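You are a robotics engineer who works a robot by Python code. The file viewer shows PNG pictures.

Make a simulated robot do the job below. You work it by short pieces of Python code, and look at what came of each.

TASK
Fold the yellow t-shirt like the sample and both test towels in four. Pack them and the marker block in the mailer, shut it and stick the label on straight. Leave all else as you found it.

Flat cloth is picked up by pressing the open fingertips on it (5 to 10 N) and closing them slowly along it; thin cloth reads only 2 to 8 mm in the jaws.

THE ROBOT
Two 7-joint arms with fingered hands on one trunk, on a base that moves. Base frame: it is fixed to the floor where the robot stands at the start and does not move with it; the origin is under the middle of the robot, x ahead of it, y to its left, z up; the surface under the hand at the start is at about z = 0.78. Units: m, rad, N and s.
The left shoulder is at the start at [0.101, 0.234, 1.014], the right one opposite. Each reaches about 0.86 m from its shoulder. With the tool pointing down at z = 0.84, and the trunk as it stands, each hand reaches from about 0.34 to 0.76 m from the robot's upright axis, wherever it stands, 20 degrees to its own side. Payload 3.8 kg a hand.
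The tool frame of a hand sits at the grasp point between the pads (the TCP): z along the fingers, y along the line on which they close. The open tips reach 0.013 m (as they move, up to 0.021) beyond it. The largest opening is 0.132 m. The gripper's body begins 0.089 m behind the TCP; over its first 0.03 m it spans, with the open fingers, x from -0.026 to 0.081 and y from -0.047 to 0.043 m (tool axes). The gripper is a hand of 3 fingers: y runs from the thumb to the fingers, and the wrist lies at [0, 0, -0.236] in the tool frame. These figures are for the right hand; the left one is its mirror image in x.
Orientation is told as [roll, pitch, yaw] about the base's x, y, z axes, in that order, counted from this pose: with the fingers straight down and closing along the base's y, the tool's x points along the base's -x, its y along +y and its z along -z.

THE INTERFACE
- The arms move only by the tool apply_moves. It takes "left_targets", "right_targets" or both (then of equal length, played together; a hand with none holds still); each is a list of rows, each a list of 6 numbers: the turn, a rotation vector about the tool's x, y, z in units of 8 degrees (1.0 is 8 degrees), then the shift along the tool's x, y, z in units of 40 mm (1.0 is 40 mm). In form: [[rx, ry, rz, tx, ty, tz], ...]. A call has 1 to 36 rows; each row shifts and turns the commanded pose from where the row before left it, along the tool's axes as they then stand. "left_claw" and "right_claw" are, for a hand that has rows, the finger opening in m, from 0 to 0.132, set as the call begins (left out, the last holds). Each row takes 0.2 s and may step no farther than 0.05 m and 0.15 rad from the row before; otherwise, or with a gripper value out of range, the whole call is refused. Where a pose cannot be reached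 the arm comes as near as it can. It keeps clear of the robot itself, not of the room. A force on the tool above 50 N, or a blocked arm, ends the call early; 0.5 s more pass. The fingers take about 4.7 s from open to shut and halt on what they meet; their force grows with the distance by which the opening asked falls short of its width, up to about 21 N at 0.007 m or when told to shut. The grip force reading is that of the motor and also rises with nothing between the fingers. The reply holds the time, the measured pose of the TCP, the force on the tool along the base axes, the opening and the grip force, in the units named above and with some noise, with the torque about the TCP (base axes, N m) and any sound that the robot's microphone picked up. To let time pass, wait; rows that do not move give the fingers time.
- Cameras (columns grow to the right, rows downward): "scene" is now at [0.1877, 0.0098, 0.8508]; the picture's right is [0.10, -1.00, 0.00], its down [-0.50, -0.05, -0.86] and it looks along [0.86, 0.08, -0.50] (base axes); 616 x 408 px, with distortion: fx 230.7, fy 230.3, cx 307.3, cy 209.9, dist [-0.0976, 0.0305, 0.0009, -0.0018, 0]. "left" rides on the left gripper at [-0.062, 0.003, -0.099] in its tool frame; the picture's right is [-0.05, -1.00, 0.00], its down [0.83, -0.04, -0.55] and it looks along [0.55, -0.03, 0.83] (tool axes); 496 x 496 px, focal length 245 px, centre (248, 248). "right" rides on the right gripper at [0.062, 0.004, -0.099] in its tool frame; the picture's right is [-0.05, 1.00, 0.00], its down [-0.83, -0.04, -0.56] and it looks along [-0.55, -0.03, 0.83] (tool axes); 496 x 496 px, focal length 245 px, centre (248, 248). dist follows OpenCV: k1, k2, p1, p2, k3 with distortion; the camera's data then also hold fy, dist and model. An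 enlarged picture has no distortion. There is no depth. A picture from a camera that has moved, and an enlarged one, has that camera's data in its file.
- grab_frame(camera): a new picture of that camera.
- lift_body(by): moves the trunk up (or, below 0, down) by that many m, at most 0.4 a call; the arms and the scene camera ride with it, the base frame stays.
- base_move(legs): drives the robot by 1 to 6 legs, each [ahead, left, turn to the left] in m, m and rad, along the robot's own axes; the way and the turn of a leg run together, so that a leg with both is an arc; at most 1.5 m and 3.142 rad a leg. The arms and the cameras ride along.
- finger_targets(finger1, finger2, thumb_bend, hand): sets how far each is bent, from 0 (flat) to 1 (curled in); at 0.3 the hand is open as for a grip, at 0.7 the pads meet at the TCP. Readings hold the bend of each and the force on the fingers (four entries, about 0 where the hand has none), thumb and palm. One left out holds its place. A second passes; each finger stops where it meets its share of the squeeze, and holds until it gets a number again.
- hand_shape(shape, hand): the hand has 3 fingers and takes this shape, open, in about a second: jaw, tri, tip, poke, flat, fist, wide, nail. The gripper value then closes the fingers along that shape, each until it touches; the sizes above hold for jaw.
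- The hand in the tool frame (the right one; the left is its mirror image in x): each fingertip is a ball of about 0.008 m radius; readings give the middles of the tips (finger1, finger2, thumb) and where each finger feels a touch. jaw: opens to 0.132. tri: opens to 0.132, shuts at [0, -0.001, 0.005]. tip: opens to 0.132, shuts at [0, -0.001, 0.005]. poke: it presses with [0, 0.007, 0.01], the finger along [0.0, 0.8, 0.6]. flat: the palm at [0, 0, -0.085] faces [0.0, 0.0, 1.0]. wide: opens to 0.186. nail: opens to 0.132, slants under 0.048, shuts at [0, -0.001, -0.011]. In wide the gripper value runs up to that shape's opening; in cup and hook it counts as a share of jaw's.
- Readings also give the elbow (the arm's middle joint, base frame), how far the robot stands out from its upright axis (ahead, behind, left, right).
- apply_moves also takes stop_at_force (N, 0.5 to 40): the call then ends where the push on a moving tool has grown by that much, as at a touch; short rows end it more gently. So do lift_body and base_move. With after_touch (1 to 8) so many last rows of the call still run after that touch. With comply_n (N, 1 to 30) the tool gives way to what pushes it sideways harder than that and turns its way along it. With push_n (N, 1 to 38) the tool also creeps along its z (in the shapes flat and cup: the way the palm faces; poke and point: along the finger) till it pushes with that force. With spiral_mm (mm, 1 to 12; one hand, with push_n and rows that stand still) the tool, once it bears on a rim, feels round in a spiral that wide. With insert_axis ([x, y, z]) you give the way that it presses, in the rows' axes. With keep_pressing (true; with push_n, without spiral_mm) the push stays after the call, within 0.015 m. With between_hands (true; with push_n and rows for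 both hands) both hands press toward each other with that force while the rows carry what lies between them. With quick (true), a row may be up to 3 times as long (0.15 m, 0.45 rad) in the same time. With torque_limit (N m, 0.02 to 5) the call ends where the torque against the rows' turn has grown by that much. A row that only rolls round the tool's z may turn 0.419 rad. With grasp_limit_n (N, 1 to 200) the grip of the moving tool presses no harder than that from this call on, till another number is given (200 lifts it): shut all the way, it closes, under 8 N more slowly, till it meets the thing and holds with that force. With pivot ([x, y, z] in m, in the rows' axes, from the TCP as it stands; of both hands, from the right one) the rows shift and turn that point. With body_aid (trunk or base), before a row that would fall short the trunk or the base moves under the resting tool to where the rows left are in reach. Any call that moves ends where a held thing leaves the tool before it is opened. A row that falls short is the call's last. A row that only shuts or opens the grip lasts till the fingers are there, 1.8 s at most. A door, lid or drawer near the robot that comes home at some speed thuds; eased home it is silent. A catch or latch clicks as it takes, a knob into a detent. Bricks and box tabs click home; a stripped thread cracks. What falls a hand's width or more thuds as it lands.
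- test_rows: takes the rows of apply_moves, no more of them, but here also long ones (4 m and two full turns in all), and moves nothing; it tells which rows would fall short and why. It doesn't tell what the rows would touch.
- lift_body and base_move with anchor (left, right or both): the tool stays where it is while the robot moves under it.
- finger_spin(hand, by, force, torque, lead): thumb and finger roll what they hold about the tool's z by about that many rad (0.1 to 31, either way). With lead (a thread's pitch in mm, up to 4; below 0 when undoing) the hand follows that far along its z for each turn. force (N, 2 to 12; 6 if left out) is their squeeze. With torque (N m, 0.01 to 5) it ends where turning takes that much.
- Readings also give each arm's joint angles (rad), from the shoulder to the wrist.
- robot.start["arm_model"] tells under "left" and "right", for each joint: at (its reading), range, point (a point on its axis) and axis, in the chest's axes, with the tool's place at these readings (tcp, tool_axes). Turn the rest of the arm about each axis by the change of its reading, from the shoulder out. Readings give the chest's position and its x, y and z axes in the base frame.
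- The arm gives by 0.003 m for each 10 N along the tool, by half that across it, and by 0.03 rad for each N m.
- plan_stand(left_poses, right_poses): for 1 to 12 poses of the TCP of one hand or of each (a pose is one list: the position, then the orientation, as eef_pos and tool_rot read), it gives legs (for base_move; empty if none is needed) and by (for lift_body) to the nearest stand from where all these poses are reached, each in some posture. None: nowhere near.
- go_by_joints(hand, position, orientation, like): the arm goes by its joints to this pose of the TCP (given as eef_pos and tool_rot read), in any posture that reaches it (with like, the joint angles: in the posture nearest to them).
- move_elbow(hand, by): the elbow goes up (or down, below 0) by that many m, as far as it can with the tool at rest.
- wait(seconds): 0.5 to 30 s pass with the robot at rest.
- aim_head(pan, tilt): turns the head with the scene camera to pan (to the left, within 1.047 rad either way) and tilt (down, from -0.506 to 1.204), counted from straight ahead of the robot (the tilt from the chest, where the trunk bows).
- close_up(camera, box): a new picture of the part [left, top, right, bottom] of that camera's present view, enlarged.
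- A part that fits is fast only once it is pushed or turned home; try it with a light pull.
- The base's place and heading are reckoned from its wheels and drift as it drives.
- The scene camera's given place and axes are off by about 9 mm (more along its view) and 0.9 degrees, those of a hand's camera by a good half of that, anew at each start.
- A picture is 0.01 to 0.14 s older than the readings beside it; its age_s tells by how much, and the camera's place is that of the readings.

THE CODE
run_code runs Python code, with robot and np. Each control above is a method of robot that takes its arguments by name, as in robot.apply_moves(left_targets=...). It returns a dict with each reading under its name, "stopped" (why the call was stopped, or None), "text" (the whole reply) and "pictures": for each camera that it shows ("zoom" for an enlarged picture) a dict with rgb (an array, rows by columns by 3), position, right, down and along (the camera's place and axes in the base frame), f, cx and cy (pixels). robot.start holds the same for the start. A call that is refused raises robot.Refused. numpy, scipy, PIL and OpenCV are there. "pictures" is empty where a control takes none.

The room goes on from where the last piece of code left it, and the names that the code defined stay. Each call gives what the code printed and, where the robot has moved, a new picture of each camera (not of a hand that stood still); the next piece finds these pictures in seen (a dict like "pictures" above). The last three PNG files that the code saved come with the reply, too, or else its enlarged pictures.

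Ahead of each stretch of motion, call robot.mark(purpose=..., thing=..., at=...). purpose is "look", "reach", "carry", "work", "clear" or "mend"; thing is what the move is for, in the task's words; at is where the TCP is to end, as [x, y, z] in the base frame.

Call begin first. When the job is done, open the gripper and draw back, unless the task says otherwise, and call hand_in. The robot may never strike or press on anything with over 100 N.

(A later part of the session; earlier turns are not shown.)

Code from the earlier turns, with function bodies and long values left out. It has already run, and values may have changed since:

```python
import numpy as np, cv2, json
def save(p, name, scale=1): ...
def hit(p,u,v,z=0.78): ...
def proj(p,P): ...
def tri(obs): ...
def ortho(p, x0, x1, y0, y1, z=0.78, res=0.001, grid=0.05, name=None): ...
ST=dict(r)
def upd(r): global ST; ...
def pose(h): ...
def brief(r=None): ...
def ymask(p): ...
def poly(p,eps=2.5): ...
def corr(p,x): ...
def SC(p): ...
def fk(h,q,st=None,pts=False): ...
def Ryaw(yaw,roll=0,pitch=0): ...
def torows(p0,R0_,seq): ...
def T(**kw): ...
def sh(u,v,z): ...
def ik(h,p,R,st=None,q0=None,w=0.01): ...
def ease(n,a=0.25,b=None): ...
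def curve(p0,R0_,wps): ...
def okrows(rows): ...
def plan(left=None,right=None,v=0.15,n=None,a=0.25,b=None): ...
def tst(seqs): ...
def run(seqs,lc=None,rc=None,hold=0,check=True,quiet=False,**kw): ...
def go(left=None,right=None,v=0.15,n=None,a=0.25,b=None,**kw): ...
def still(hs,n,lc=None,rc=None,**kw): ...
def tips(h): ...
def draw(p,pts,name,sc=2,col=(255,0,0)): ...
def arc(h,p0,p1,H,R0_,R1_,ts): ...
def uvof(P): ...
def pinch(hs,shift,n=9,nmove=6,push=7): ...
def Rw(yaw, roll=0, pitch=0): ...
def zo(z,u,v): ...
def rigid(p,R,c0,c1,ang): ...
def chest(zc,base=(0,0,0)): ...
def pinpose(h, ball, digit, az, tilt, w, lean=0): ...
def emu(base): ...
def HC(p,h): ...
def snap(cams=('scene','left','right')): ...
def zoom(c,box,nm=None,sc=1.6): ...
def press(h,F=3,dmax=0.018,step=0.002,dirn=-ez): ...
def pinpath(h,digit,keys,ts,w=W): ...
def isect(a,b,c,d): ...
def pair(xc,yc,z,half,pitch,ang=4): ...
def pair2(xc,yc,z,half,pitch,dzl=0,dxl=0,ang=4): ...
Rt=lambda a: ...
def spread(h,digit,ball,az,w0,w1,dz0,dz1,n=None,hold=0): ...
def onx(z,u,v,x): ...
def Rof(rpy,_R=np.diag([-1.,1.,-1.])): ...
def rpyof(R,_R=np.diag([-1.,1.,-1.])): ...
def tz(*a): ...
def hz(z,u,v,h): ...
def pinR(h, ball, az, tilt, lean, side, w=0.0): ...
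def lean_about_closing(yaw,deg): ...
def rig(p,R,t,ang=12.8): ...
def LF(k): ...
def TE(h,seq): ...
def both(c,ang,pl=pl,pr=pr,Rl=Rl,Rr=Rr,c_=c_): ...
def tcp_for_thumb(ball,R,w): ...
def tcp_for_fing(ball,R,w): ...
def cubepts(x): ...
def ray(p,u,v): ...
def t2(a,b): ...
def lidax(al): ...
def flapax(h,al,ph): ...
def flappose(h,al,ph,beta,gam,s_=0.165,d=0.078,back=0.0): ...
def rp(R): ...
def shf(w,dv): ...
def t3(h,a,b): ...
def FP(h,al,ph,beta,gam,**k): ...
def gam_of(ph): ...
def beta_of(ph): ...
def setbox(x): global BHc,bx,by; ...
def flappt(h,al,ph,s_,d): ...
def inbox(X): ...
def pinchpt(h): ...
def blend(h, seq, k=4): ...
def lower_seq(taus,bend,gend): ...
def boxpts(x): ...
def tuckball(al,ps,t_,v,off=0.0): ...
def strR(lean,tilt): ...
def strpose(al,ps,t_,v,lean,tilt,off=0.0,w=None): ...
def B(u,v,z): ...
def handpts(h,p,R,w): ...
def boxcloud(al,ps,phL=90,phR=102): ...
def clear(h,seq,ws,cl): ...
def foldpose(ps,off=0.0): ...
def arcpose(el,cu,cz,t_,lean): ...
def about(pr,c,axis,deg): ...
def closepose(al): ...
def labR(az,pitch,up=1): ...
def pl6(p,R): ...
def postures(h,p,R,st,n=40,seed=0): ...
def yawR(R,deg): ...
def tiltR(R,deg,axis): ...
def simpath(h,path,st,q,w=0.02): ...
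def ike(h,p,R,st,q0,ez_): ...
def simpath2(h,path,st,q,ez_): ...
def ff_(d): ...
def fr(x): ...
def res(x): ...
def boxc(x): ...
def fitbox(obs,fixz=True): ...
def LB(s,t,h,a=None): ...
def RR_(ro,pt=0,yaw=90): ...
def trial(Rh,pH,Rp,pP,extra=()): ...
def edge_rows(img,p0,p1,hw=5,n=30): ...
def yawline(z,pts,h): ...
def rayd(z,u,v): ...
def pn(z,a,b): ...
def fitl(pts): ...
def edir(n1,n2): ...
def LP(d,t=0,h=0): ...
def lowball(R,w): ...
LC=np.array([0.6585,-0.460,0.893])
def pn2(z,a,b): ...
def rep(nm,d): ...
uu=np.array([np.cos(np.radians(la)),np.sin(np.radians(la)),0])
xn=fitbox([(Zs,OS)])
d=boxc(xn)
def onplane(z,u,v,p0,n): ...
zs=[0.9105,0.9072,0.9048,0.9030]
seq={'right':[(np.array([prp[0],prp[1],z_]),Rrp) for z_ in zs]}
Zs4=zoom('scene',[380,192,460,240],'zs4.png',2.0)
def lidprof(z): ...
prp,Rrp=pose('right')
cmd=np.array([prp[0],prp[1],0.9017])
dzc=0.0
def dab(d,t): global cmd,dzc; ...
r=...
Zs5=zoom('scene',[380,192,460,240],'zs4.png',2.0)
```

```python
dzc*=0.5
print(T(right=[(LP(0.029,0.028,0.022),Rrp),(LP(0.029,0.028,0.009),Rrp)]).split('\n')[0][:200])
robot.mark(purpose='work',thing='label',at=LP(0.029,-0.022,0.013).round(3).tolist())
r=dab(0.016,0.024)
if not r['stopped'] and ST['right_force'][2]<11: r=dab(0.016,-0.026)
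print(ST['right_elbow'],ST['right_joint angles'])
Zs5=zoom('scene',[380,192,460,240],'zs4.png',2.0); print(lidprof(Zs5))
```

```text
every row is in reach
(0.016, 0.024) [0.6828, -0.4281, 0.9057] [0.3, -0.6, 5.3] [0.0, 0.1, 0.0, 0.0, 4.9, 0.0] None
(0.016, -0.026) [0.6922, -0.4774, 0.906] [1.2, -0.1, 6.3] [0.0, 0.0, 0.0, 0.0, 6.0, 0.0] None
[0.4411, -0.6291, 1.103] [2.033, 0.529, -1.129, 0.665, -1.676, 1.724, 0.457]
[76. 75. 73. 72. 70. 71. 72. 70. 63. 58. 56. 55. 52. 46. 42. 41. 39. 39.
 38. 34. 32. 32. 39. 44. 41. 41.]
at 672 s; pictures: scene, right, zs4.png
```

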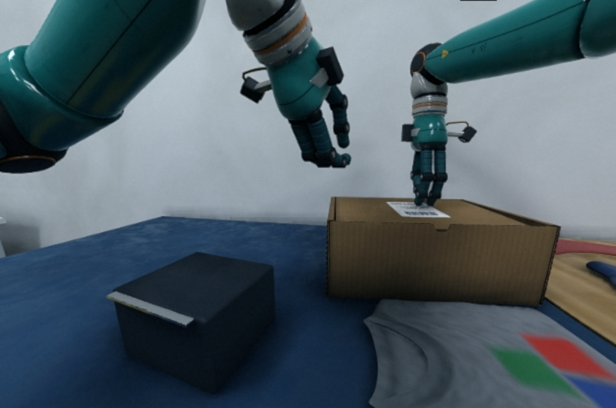

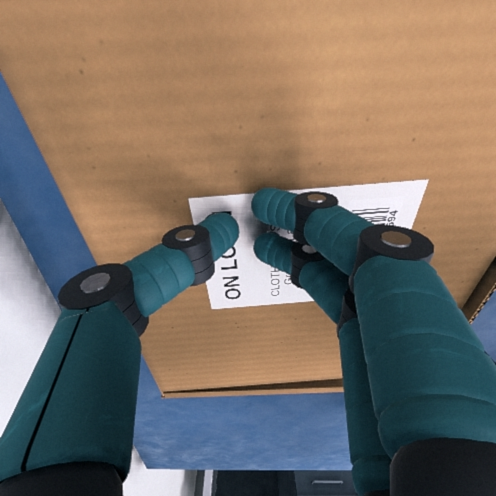

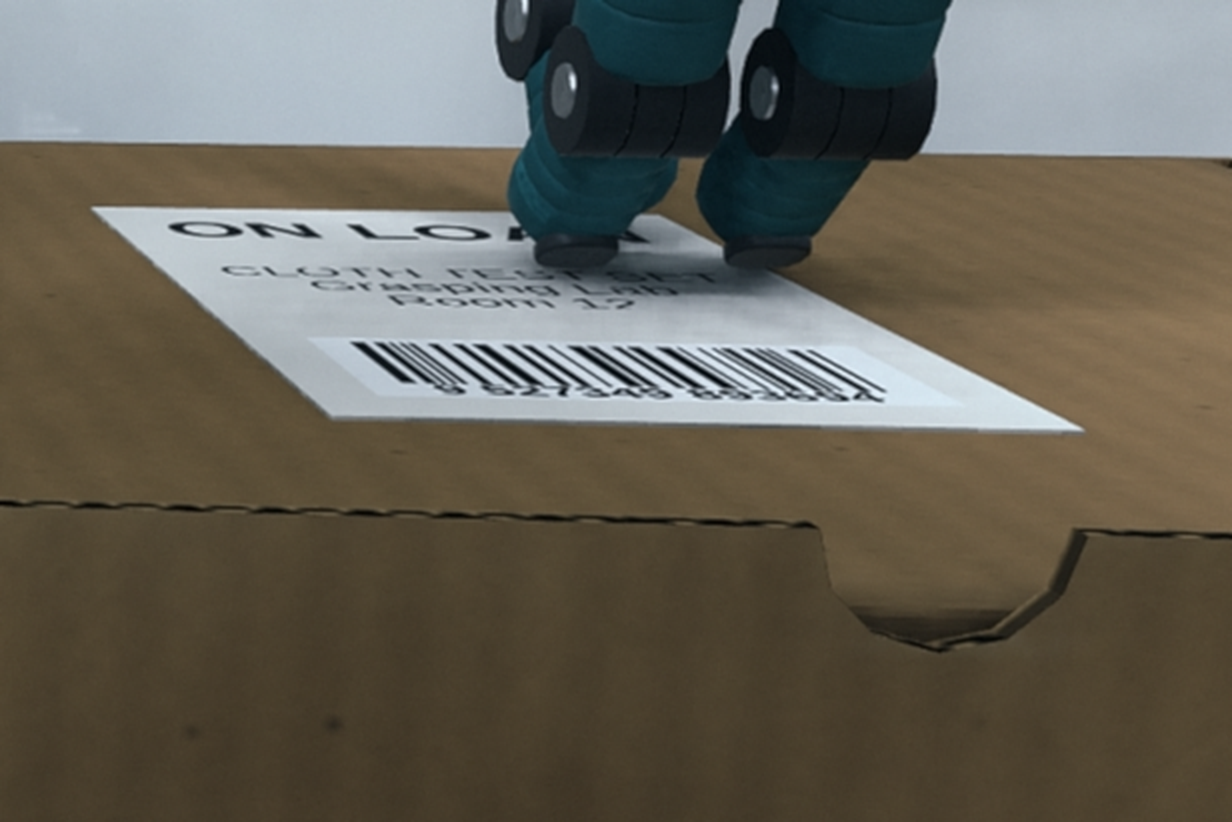

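```python
prp,Rrp=pose('right')
pE=np.array([0.60,-0.56,1.05]); RE=RR_(4,-6)
seq=plan(right=[(prp+np.array([-0.004,-0.003,0.03]),Rrp),(np.array([0.66,-0.505,0.995]),RR_(4,-3)),(pE,RE)],v=0.12)
print(tst(seq),len(seq['right']))
robot.mark(purpose='clear',thing='mailer',at=pE.tolist())
r=run(seq,rc=0.08)
print(ST['right_elbow'])
P=snap(); save(P['right'],'r.png',2.0); save(P['scene'],'s.png',2.0)
ortho(P['right'],0.30,0.85,-0.68,-0.15,z=0.891,res=0.0006,grid=0,name='o.png');
```

```text
['every row is in reach'] 10
t=674.9 stop=None base=[0.0162, -0.4204, 0.057] chest=[0.0575, -0.4184, 1.0757]
 l p=[0.555, -0.3349, 0.9955] rpy=[-53.7   0.   74. ] F=[-0.5, -0.5, 0.8] w=0.014 g=0.0 ff=[0.1, 0.0, 0.0, 0.1, 0.1, 0.0] q=[1.567, 0.901, -0.707, 2.299, 0.731, -1.642, -2.035]
 r p=[0.6002, -0.5609, 1.0473] rpy=[ -5.5  -4.  100.7] F=[0.0, -0.2, 0.1] w=0.0791 g=0.0 ff=[0.1, 0.0, 0.0, 0.1, 0.0, 0.1] q=[2.15, 1.093, -1.131, 1.431, -1.361, 1.792, 0.759]
[0.3948, -0.7911, 1.177]
at 675 s; pictures: scene, right, r.png, s.png, o.png
```

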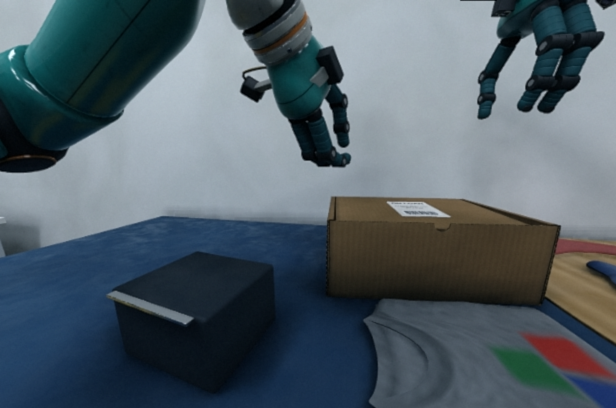

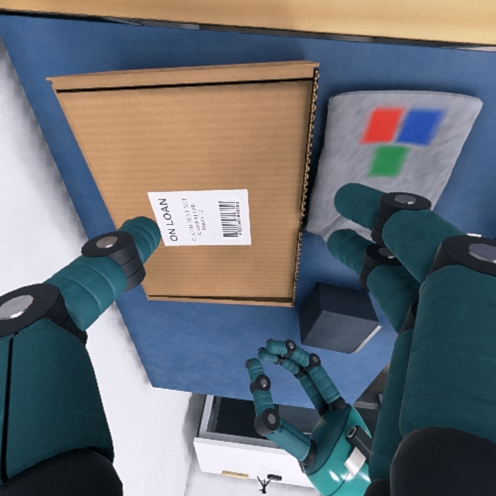

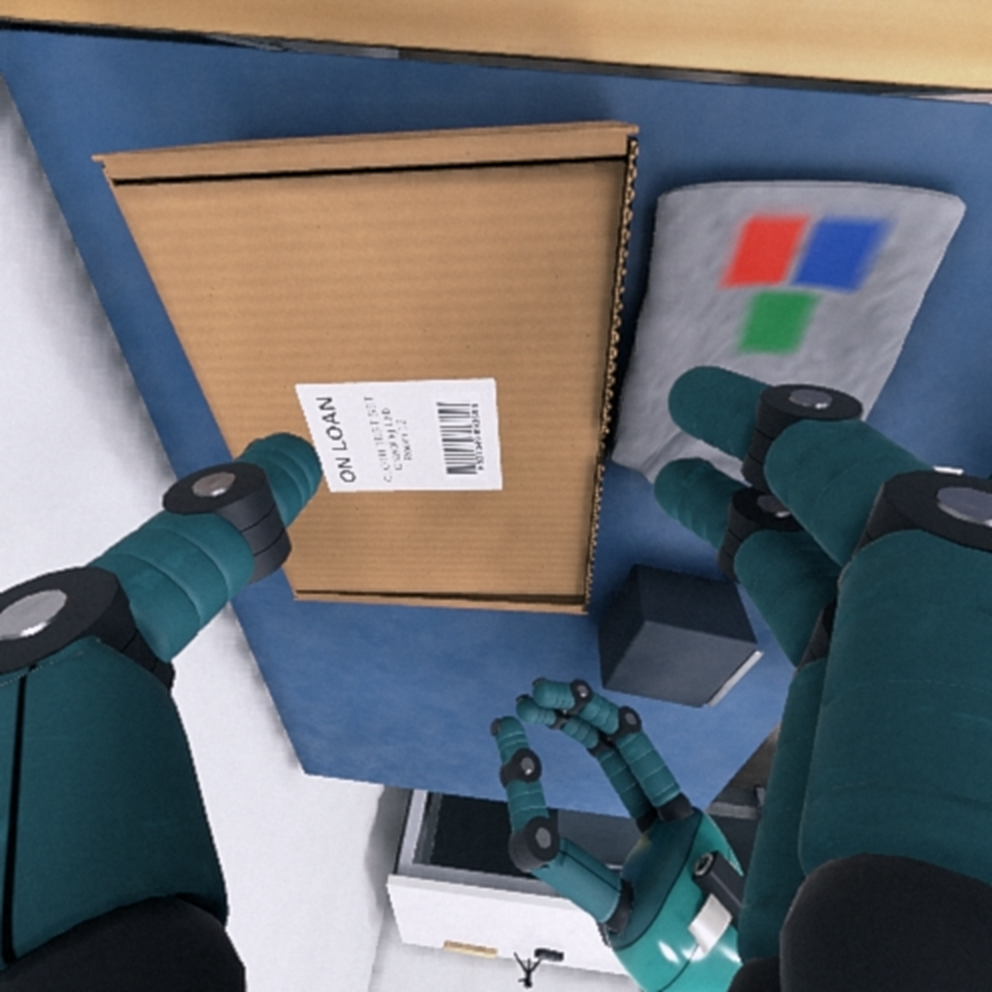

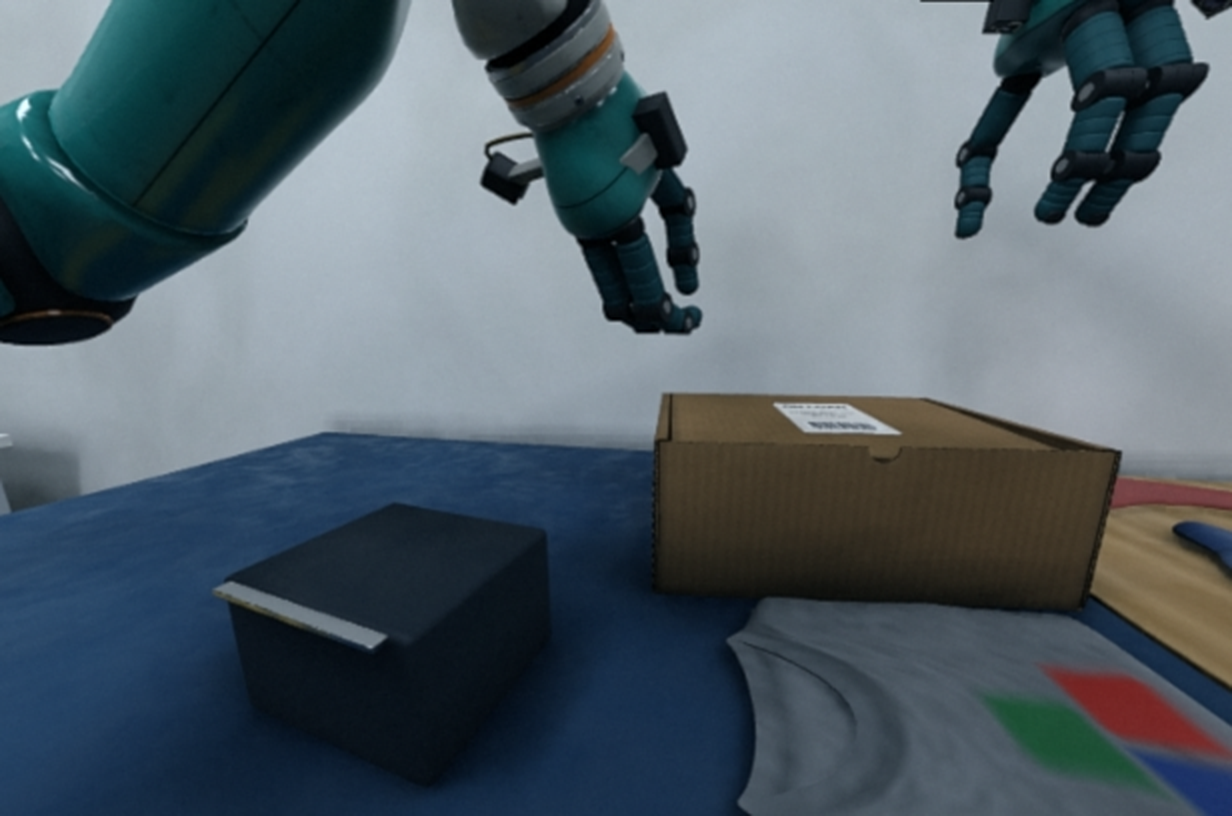

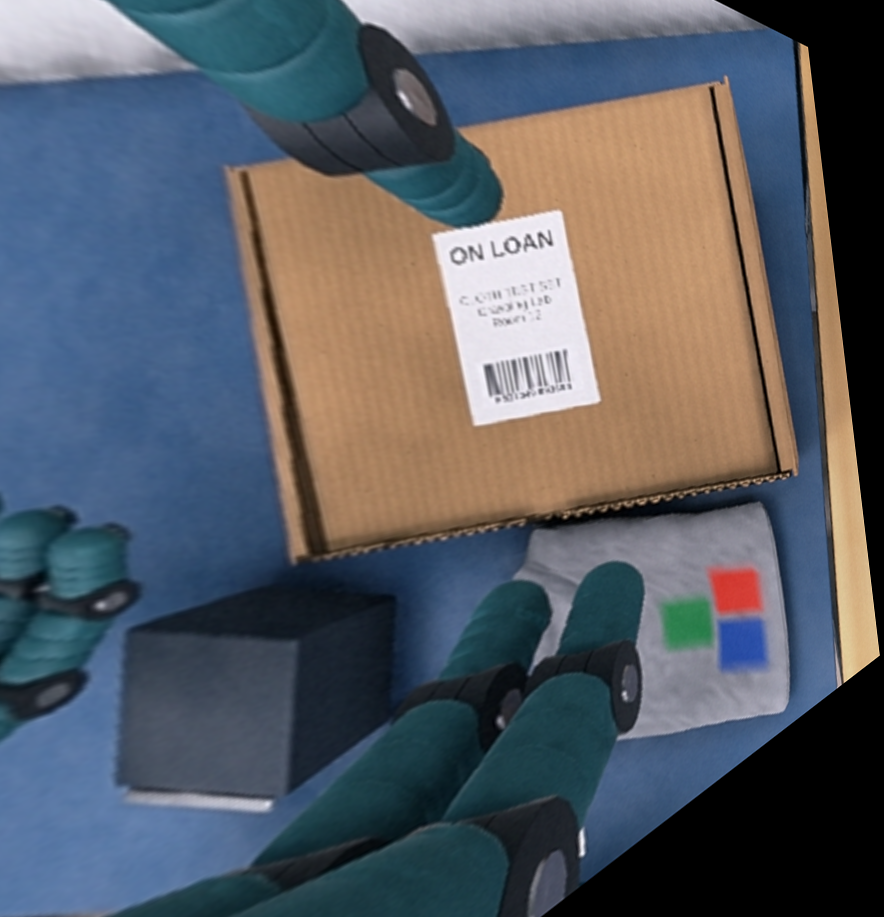

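```python
Zr=zoom('right',[30,40,340,350],'zr.png',2.0)
rgb=np.array(Zr['rgb']).astype(float); s=496/310
cv=lambda u,v:((u/2-30)*s,(v/2-40)*s)
def edge_cols(img,p0,p1,hw=5,n=30):
    e=edge_rows(img.T,p0[::-1],p1[::-1],hw,n);return e[:,::-1]
def lidhit(z,u,v):
    p0=LB(0.1163,0,0.001); n=np.array([0,0,1.0])-0.04*uu
    a=np.array(z['position']);dd=rayd(z,u,v);return a+dd*((p0-a)@n)/(dd@n)
def yl(pts,f):
    Pw=np.array([f(u,v) for u,v in pts]);c=Pw.mean(0);d=np.linalg.svd(Pw[:,:2]-c[:2])[2][0];return round(np.degrees(np.arctan2(d[1],d[0]))%90,2)
fl=lambda u,v:lidhit(Zr,u,v); fb=lambda u,v:hit(Zr,u,v,0.894)
print('label right',yl(edge_cols(rgb[...,2],cv(305,384),cv(488,379)),fl),'left',yl(edge_cols(rgb[...,2],cv(338,491),cv(495,489)),fl),'near',yl(edge_rows(rgb[...,2],cv(496,385),cv(501,483)),fl))
print('box back',yl(edge_rows(rgb[...,2]-rgb[...,0],cv(120,205),cv(228,445),hw=7),fb),'box left',yl(edge_cols(rgb[...,2]-rgb[...,0],cv(310,600),cv(575,612),hw=5),fb))
S0=SC(robot.start['pictures']['scene']); Sn=P['scene']
print('start: disp near-left bottom',hit(S0,1062/2,416/2,0.781),'far-left',hit(S0,935/2,324/2,0.781),'box BL',hit(S0,877/2,240/2,0.781))
print('now: disp near-left bottom',hit(Sn,250/2,702/2,0.781),'near-right',hit(Sn,430/2,785/2,0.781),'far-right',hit(Sn,551/2,640/2,0.781),'box BL',d['BL'],'FL',d['FL'])
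save(robot.start['pictures']['right'],'r0.png',2.0)
```

```text
label right 10.72 left 10.63 near 10.91
box back 10.17 box left 9.57
start: disp near-left bottom [ 0.3477 -0.1562  0.781 ] far-left [ 0.4577 -0.1657  0.781 ] box BL [ 0.8122 -0.2802  0.781 ]
now: disp near-left bottom [ 0.346  -0.1564  0.781 ] near-right [ 0.3395 -0.2746  0.781 ] far-right [ 0.4425 -0.2828  0.781 ] box BL [ 0.7398 -0.2902  0.8949] FL [ 0.5107 -0.3308  0.8949]
at 675 s; pictures: zr.png, r0.png
```

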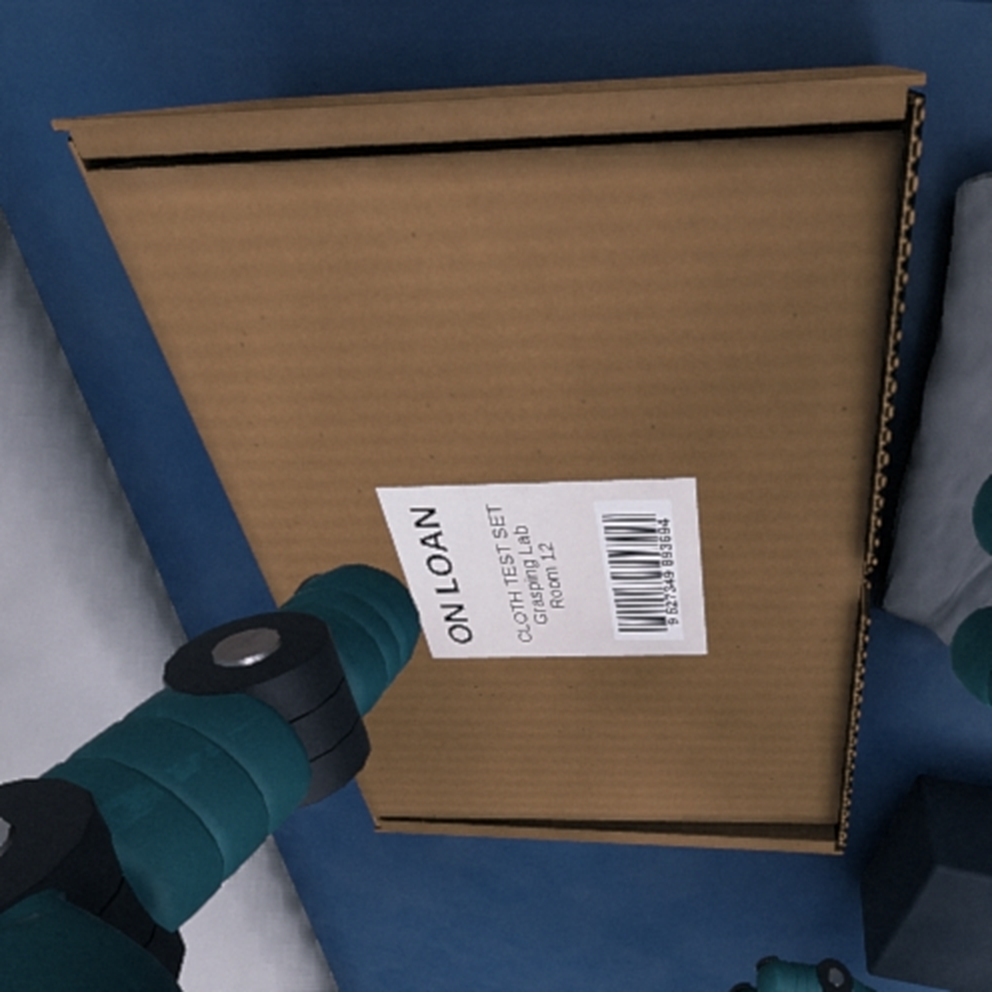

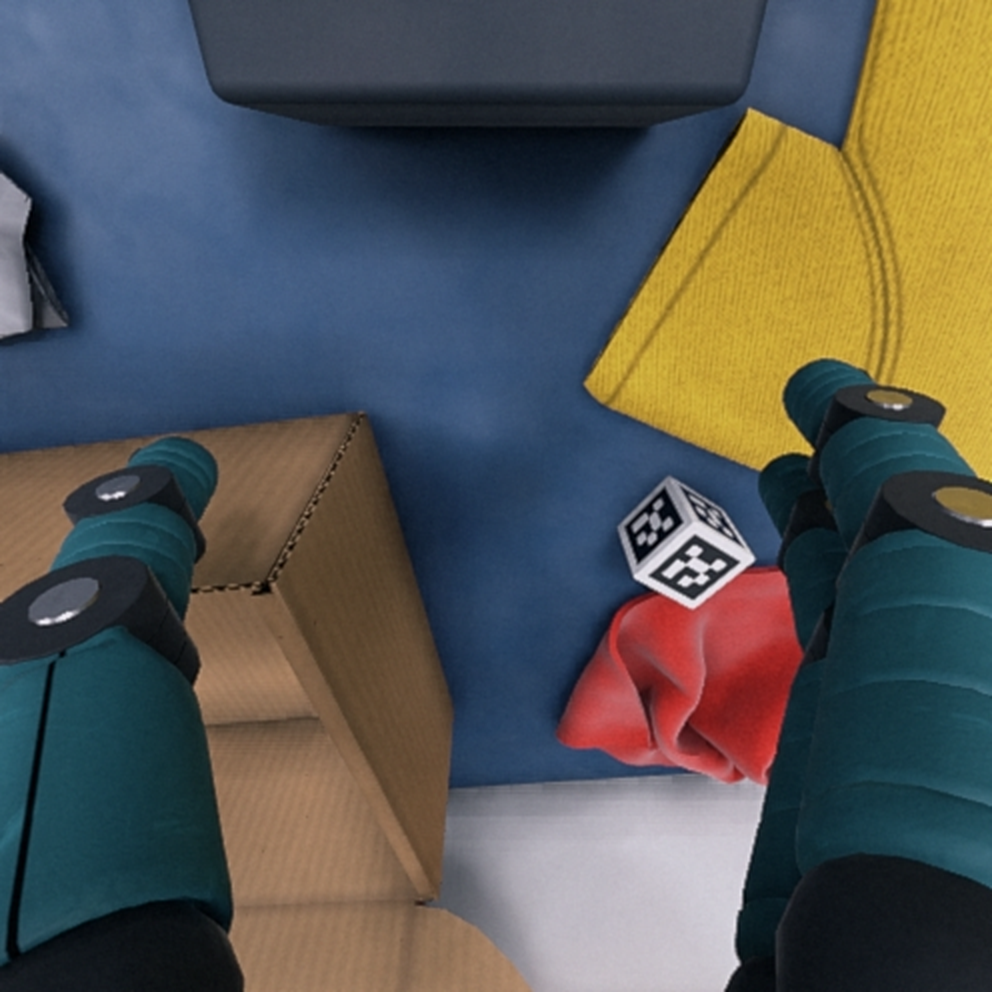

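```python
R0p=HC(robot.start['pictures']['right'],'right')
f0=hit(R0p,365/2,412/2,0.781);b0=hit(R0p,453/2,712/2,0.781);ft=tri([(R0p,272/2,590/2),(S0,1101/2,114/2)])
print('FL0',f0,'BL0',b0,'FLtop',ft,'yaw',np.degrees(np.arctan2(*(b0-f0)[[1,0]])))
print('disp far bottom0',hit(R0p,328/2,126/2,0.781),hit(R0p,648/2,126/2,0.781),'sample corner0',hit(R0p,68/2,326/2,0.783))
u0=(b0-f0)/np.linalg.norm(b0-f0); v0=np.array([-u0[1],u0[0],0]); c0=f0+0.116*u0-0.148*v0; print('centre0',c0,'now',xn[:2],LC)
Pr=P['right']
print('now right cam: disp far-right bottom',hit(Pr,637/2,567/2,0.781),'FL top',hit(Pr,587/2,613/2,0.894),'FR',hit(Pr,637/2,128/2,0.894),'BR',hit(Pr,93/2,157/2,0.894),'sample corner',hit(Pr,611/2,464/2,0.79))
print('table right edge',hit(Pr,100/2,38/2,0.781),hit(Pr,640/2,82/2,0.781))
Zl=zoom('left',[0,150,200,350],'zl.png',2.0)
```

```text
FL0 [ 0.5553 -0.2851  0.781 ] BL0 [ 0.7986 -0.2693  0.781 ] FLtop (array([ 0.5592, -0.288 ,  0.895 ]), [2.1330769714636566, 1.301485905003105]) yaw 3.70563713539004
disp far bottom0 [ 0.4468 -0.2756  0.781 ] [ 0.4535 -0.163   0.781 ] sample corner0 [ 0.5079 -0.4031  0.783 ]
centre0 [ 0.6806 -0.4253  0.781 ] now [ 0.651  -0.4562] [ 0.6585 -0.46    0.893 ]
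now right cam: disp far-right bottom [ 0.4413 -0.2775  0.781 ] FL top [ 0.5122 -0.3291  0.894 ] FR [ 0.5656 -0.6275  0.894 ] BR [ 0.8013 -0.5859  0.894 ] sample corner [ 0.5037 -0.4017  0.79  ]
table right edge [ 0.8649 -0.6275  0.781 ] [ 0.5547 -0.6472  0.781 ]
at 675 s; pictures: zl.png
```

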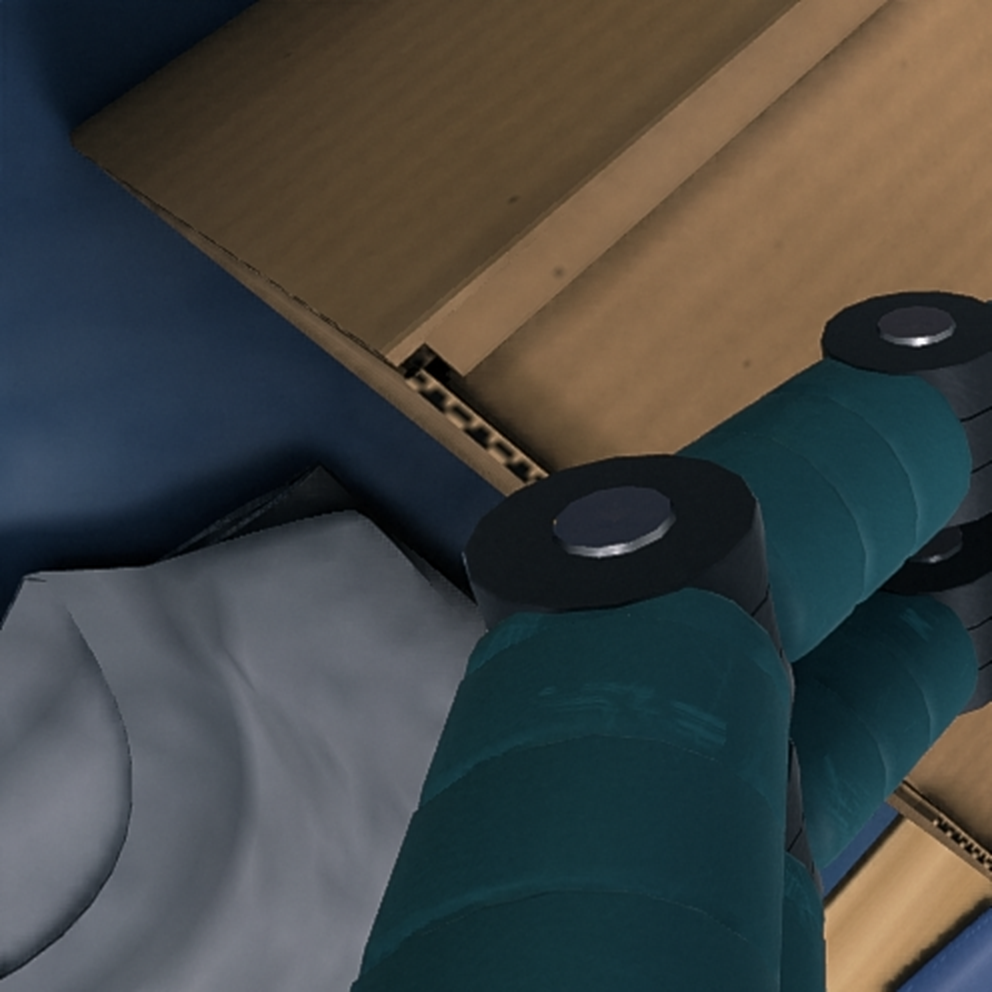

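```python
pl_,Rl=pose('left')
pE=np.array([0.545,-0.24,1.05]); RE=labR(-16,42,-1)
simpath2('left',[(pl_,Rl),(pE,RE)],ST,np.array(ST['left_joint angles']),1.02)
seq=plan(left=[(pE,RE)],n=10); print(tst(seq))
robot.mark(purpose='clear',thing='mailer',at=pE.tolist())
r=run(seq,lc=0.07)
print(ST['left_elbow'])
Zs=zoom('scene',[310,160,580,340],'zs.png',2.0)
```

```text
[ 0.545 -0.24   1.05 ] [ 1.47  1.03 -0.29  2.26  1.07 -1.76 -2.3 ] elbow [0.32 0.03 1.02] wrist [ 0.38 -0.19  1.21] 0.0
['every row is in reach']
t=677.3 stop=None base=[0.0162, -0.4204, 0.057] chest=[0.0575, -0.4184, 1.0759]
 l p=[0.5447, -0.24, 1.0495] rpy=[-48.1   0.1  74.1] F=[-0.2, -0.3, 1.0] w=0.0693 g=0.1 ff=[0.0, 0.0, 0.0, 0.1, 0.1, 0.0] q=[1.534, 1.169, -0.429, 2.264, 1.131, -1.618, -2.22]
 r p=[0.6004, -0.561, 1.0471] rpy=[ -5.4  -4.  100.7] F=[0.0, -0.1, 0.2] w=0.0791 g=0.1 ff=[0.0, 0.0, 0.1, 0.0, 0.0, 0.0] q=[2.149, 1.093, -1.131, 1.431, -1.363, 1.792, 0.759]
[0.3079, 0.0571, 1.0562]
at 677 s; pictures: scene, left, zs.png
```

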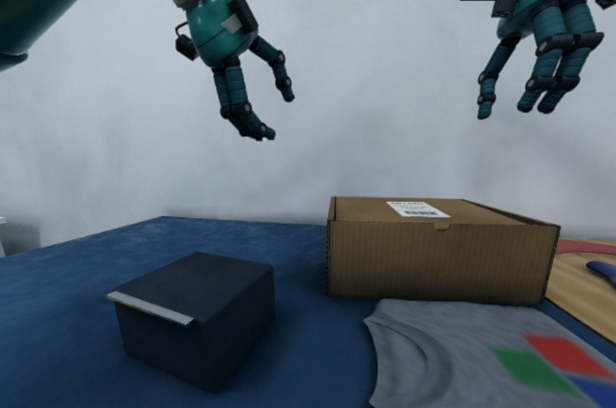

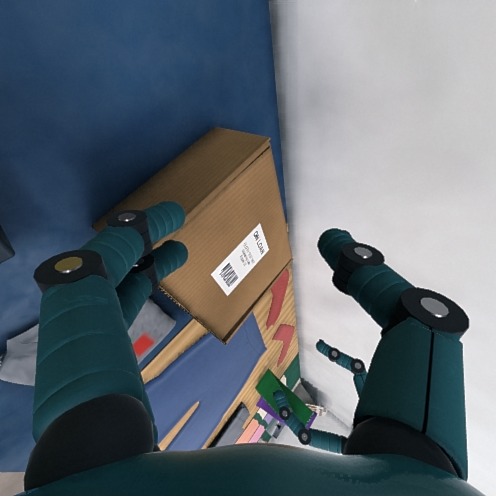

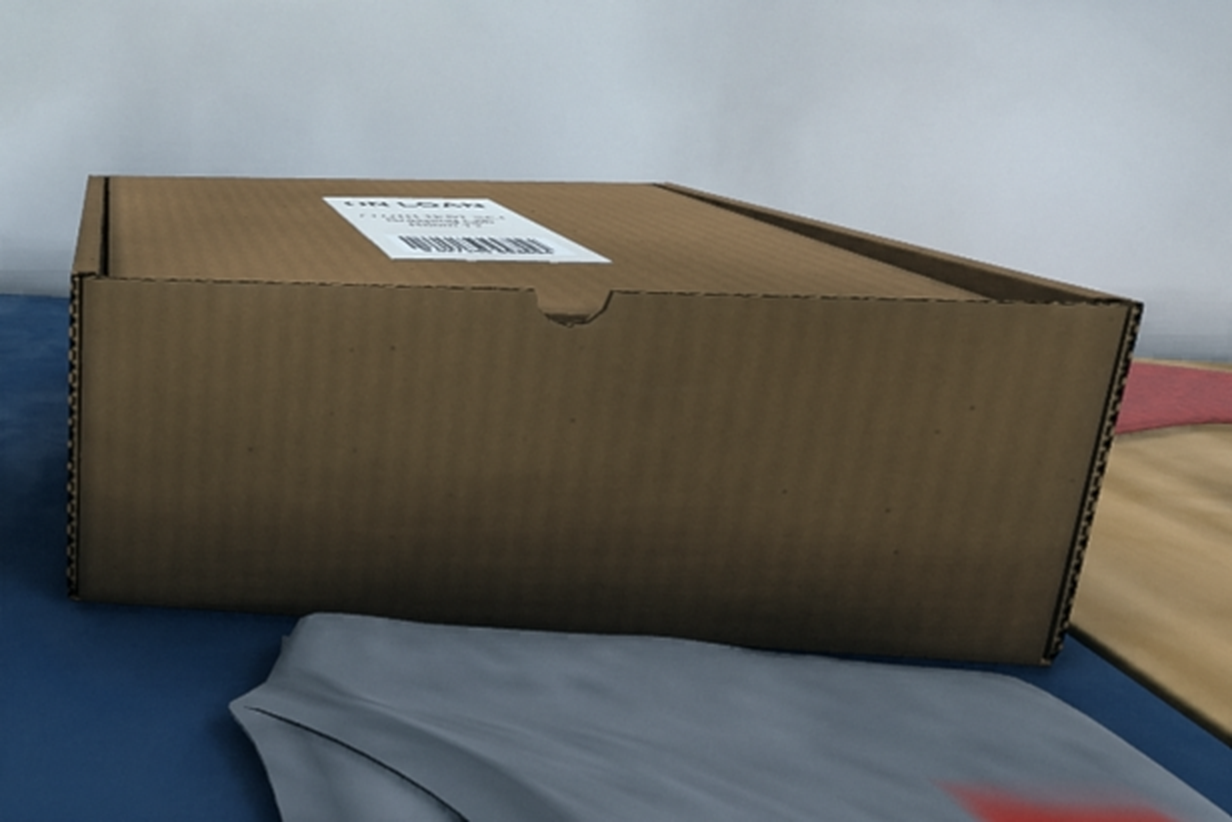

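Request:
hand_in()

```text
Handed in.
```

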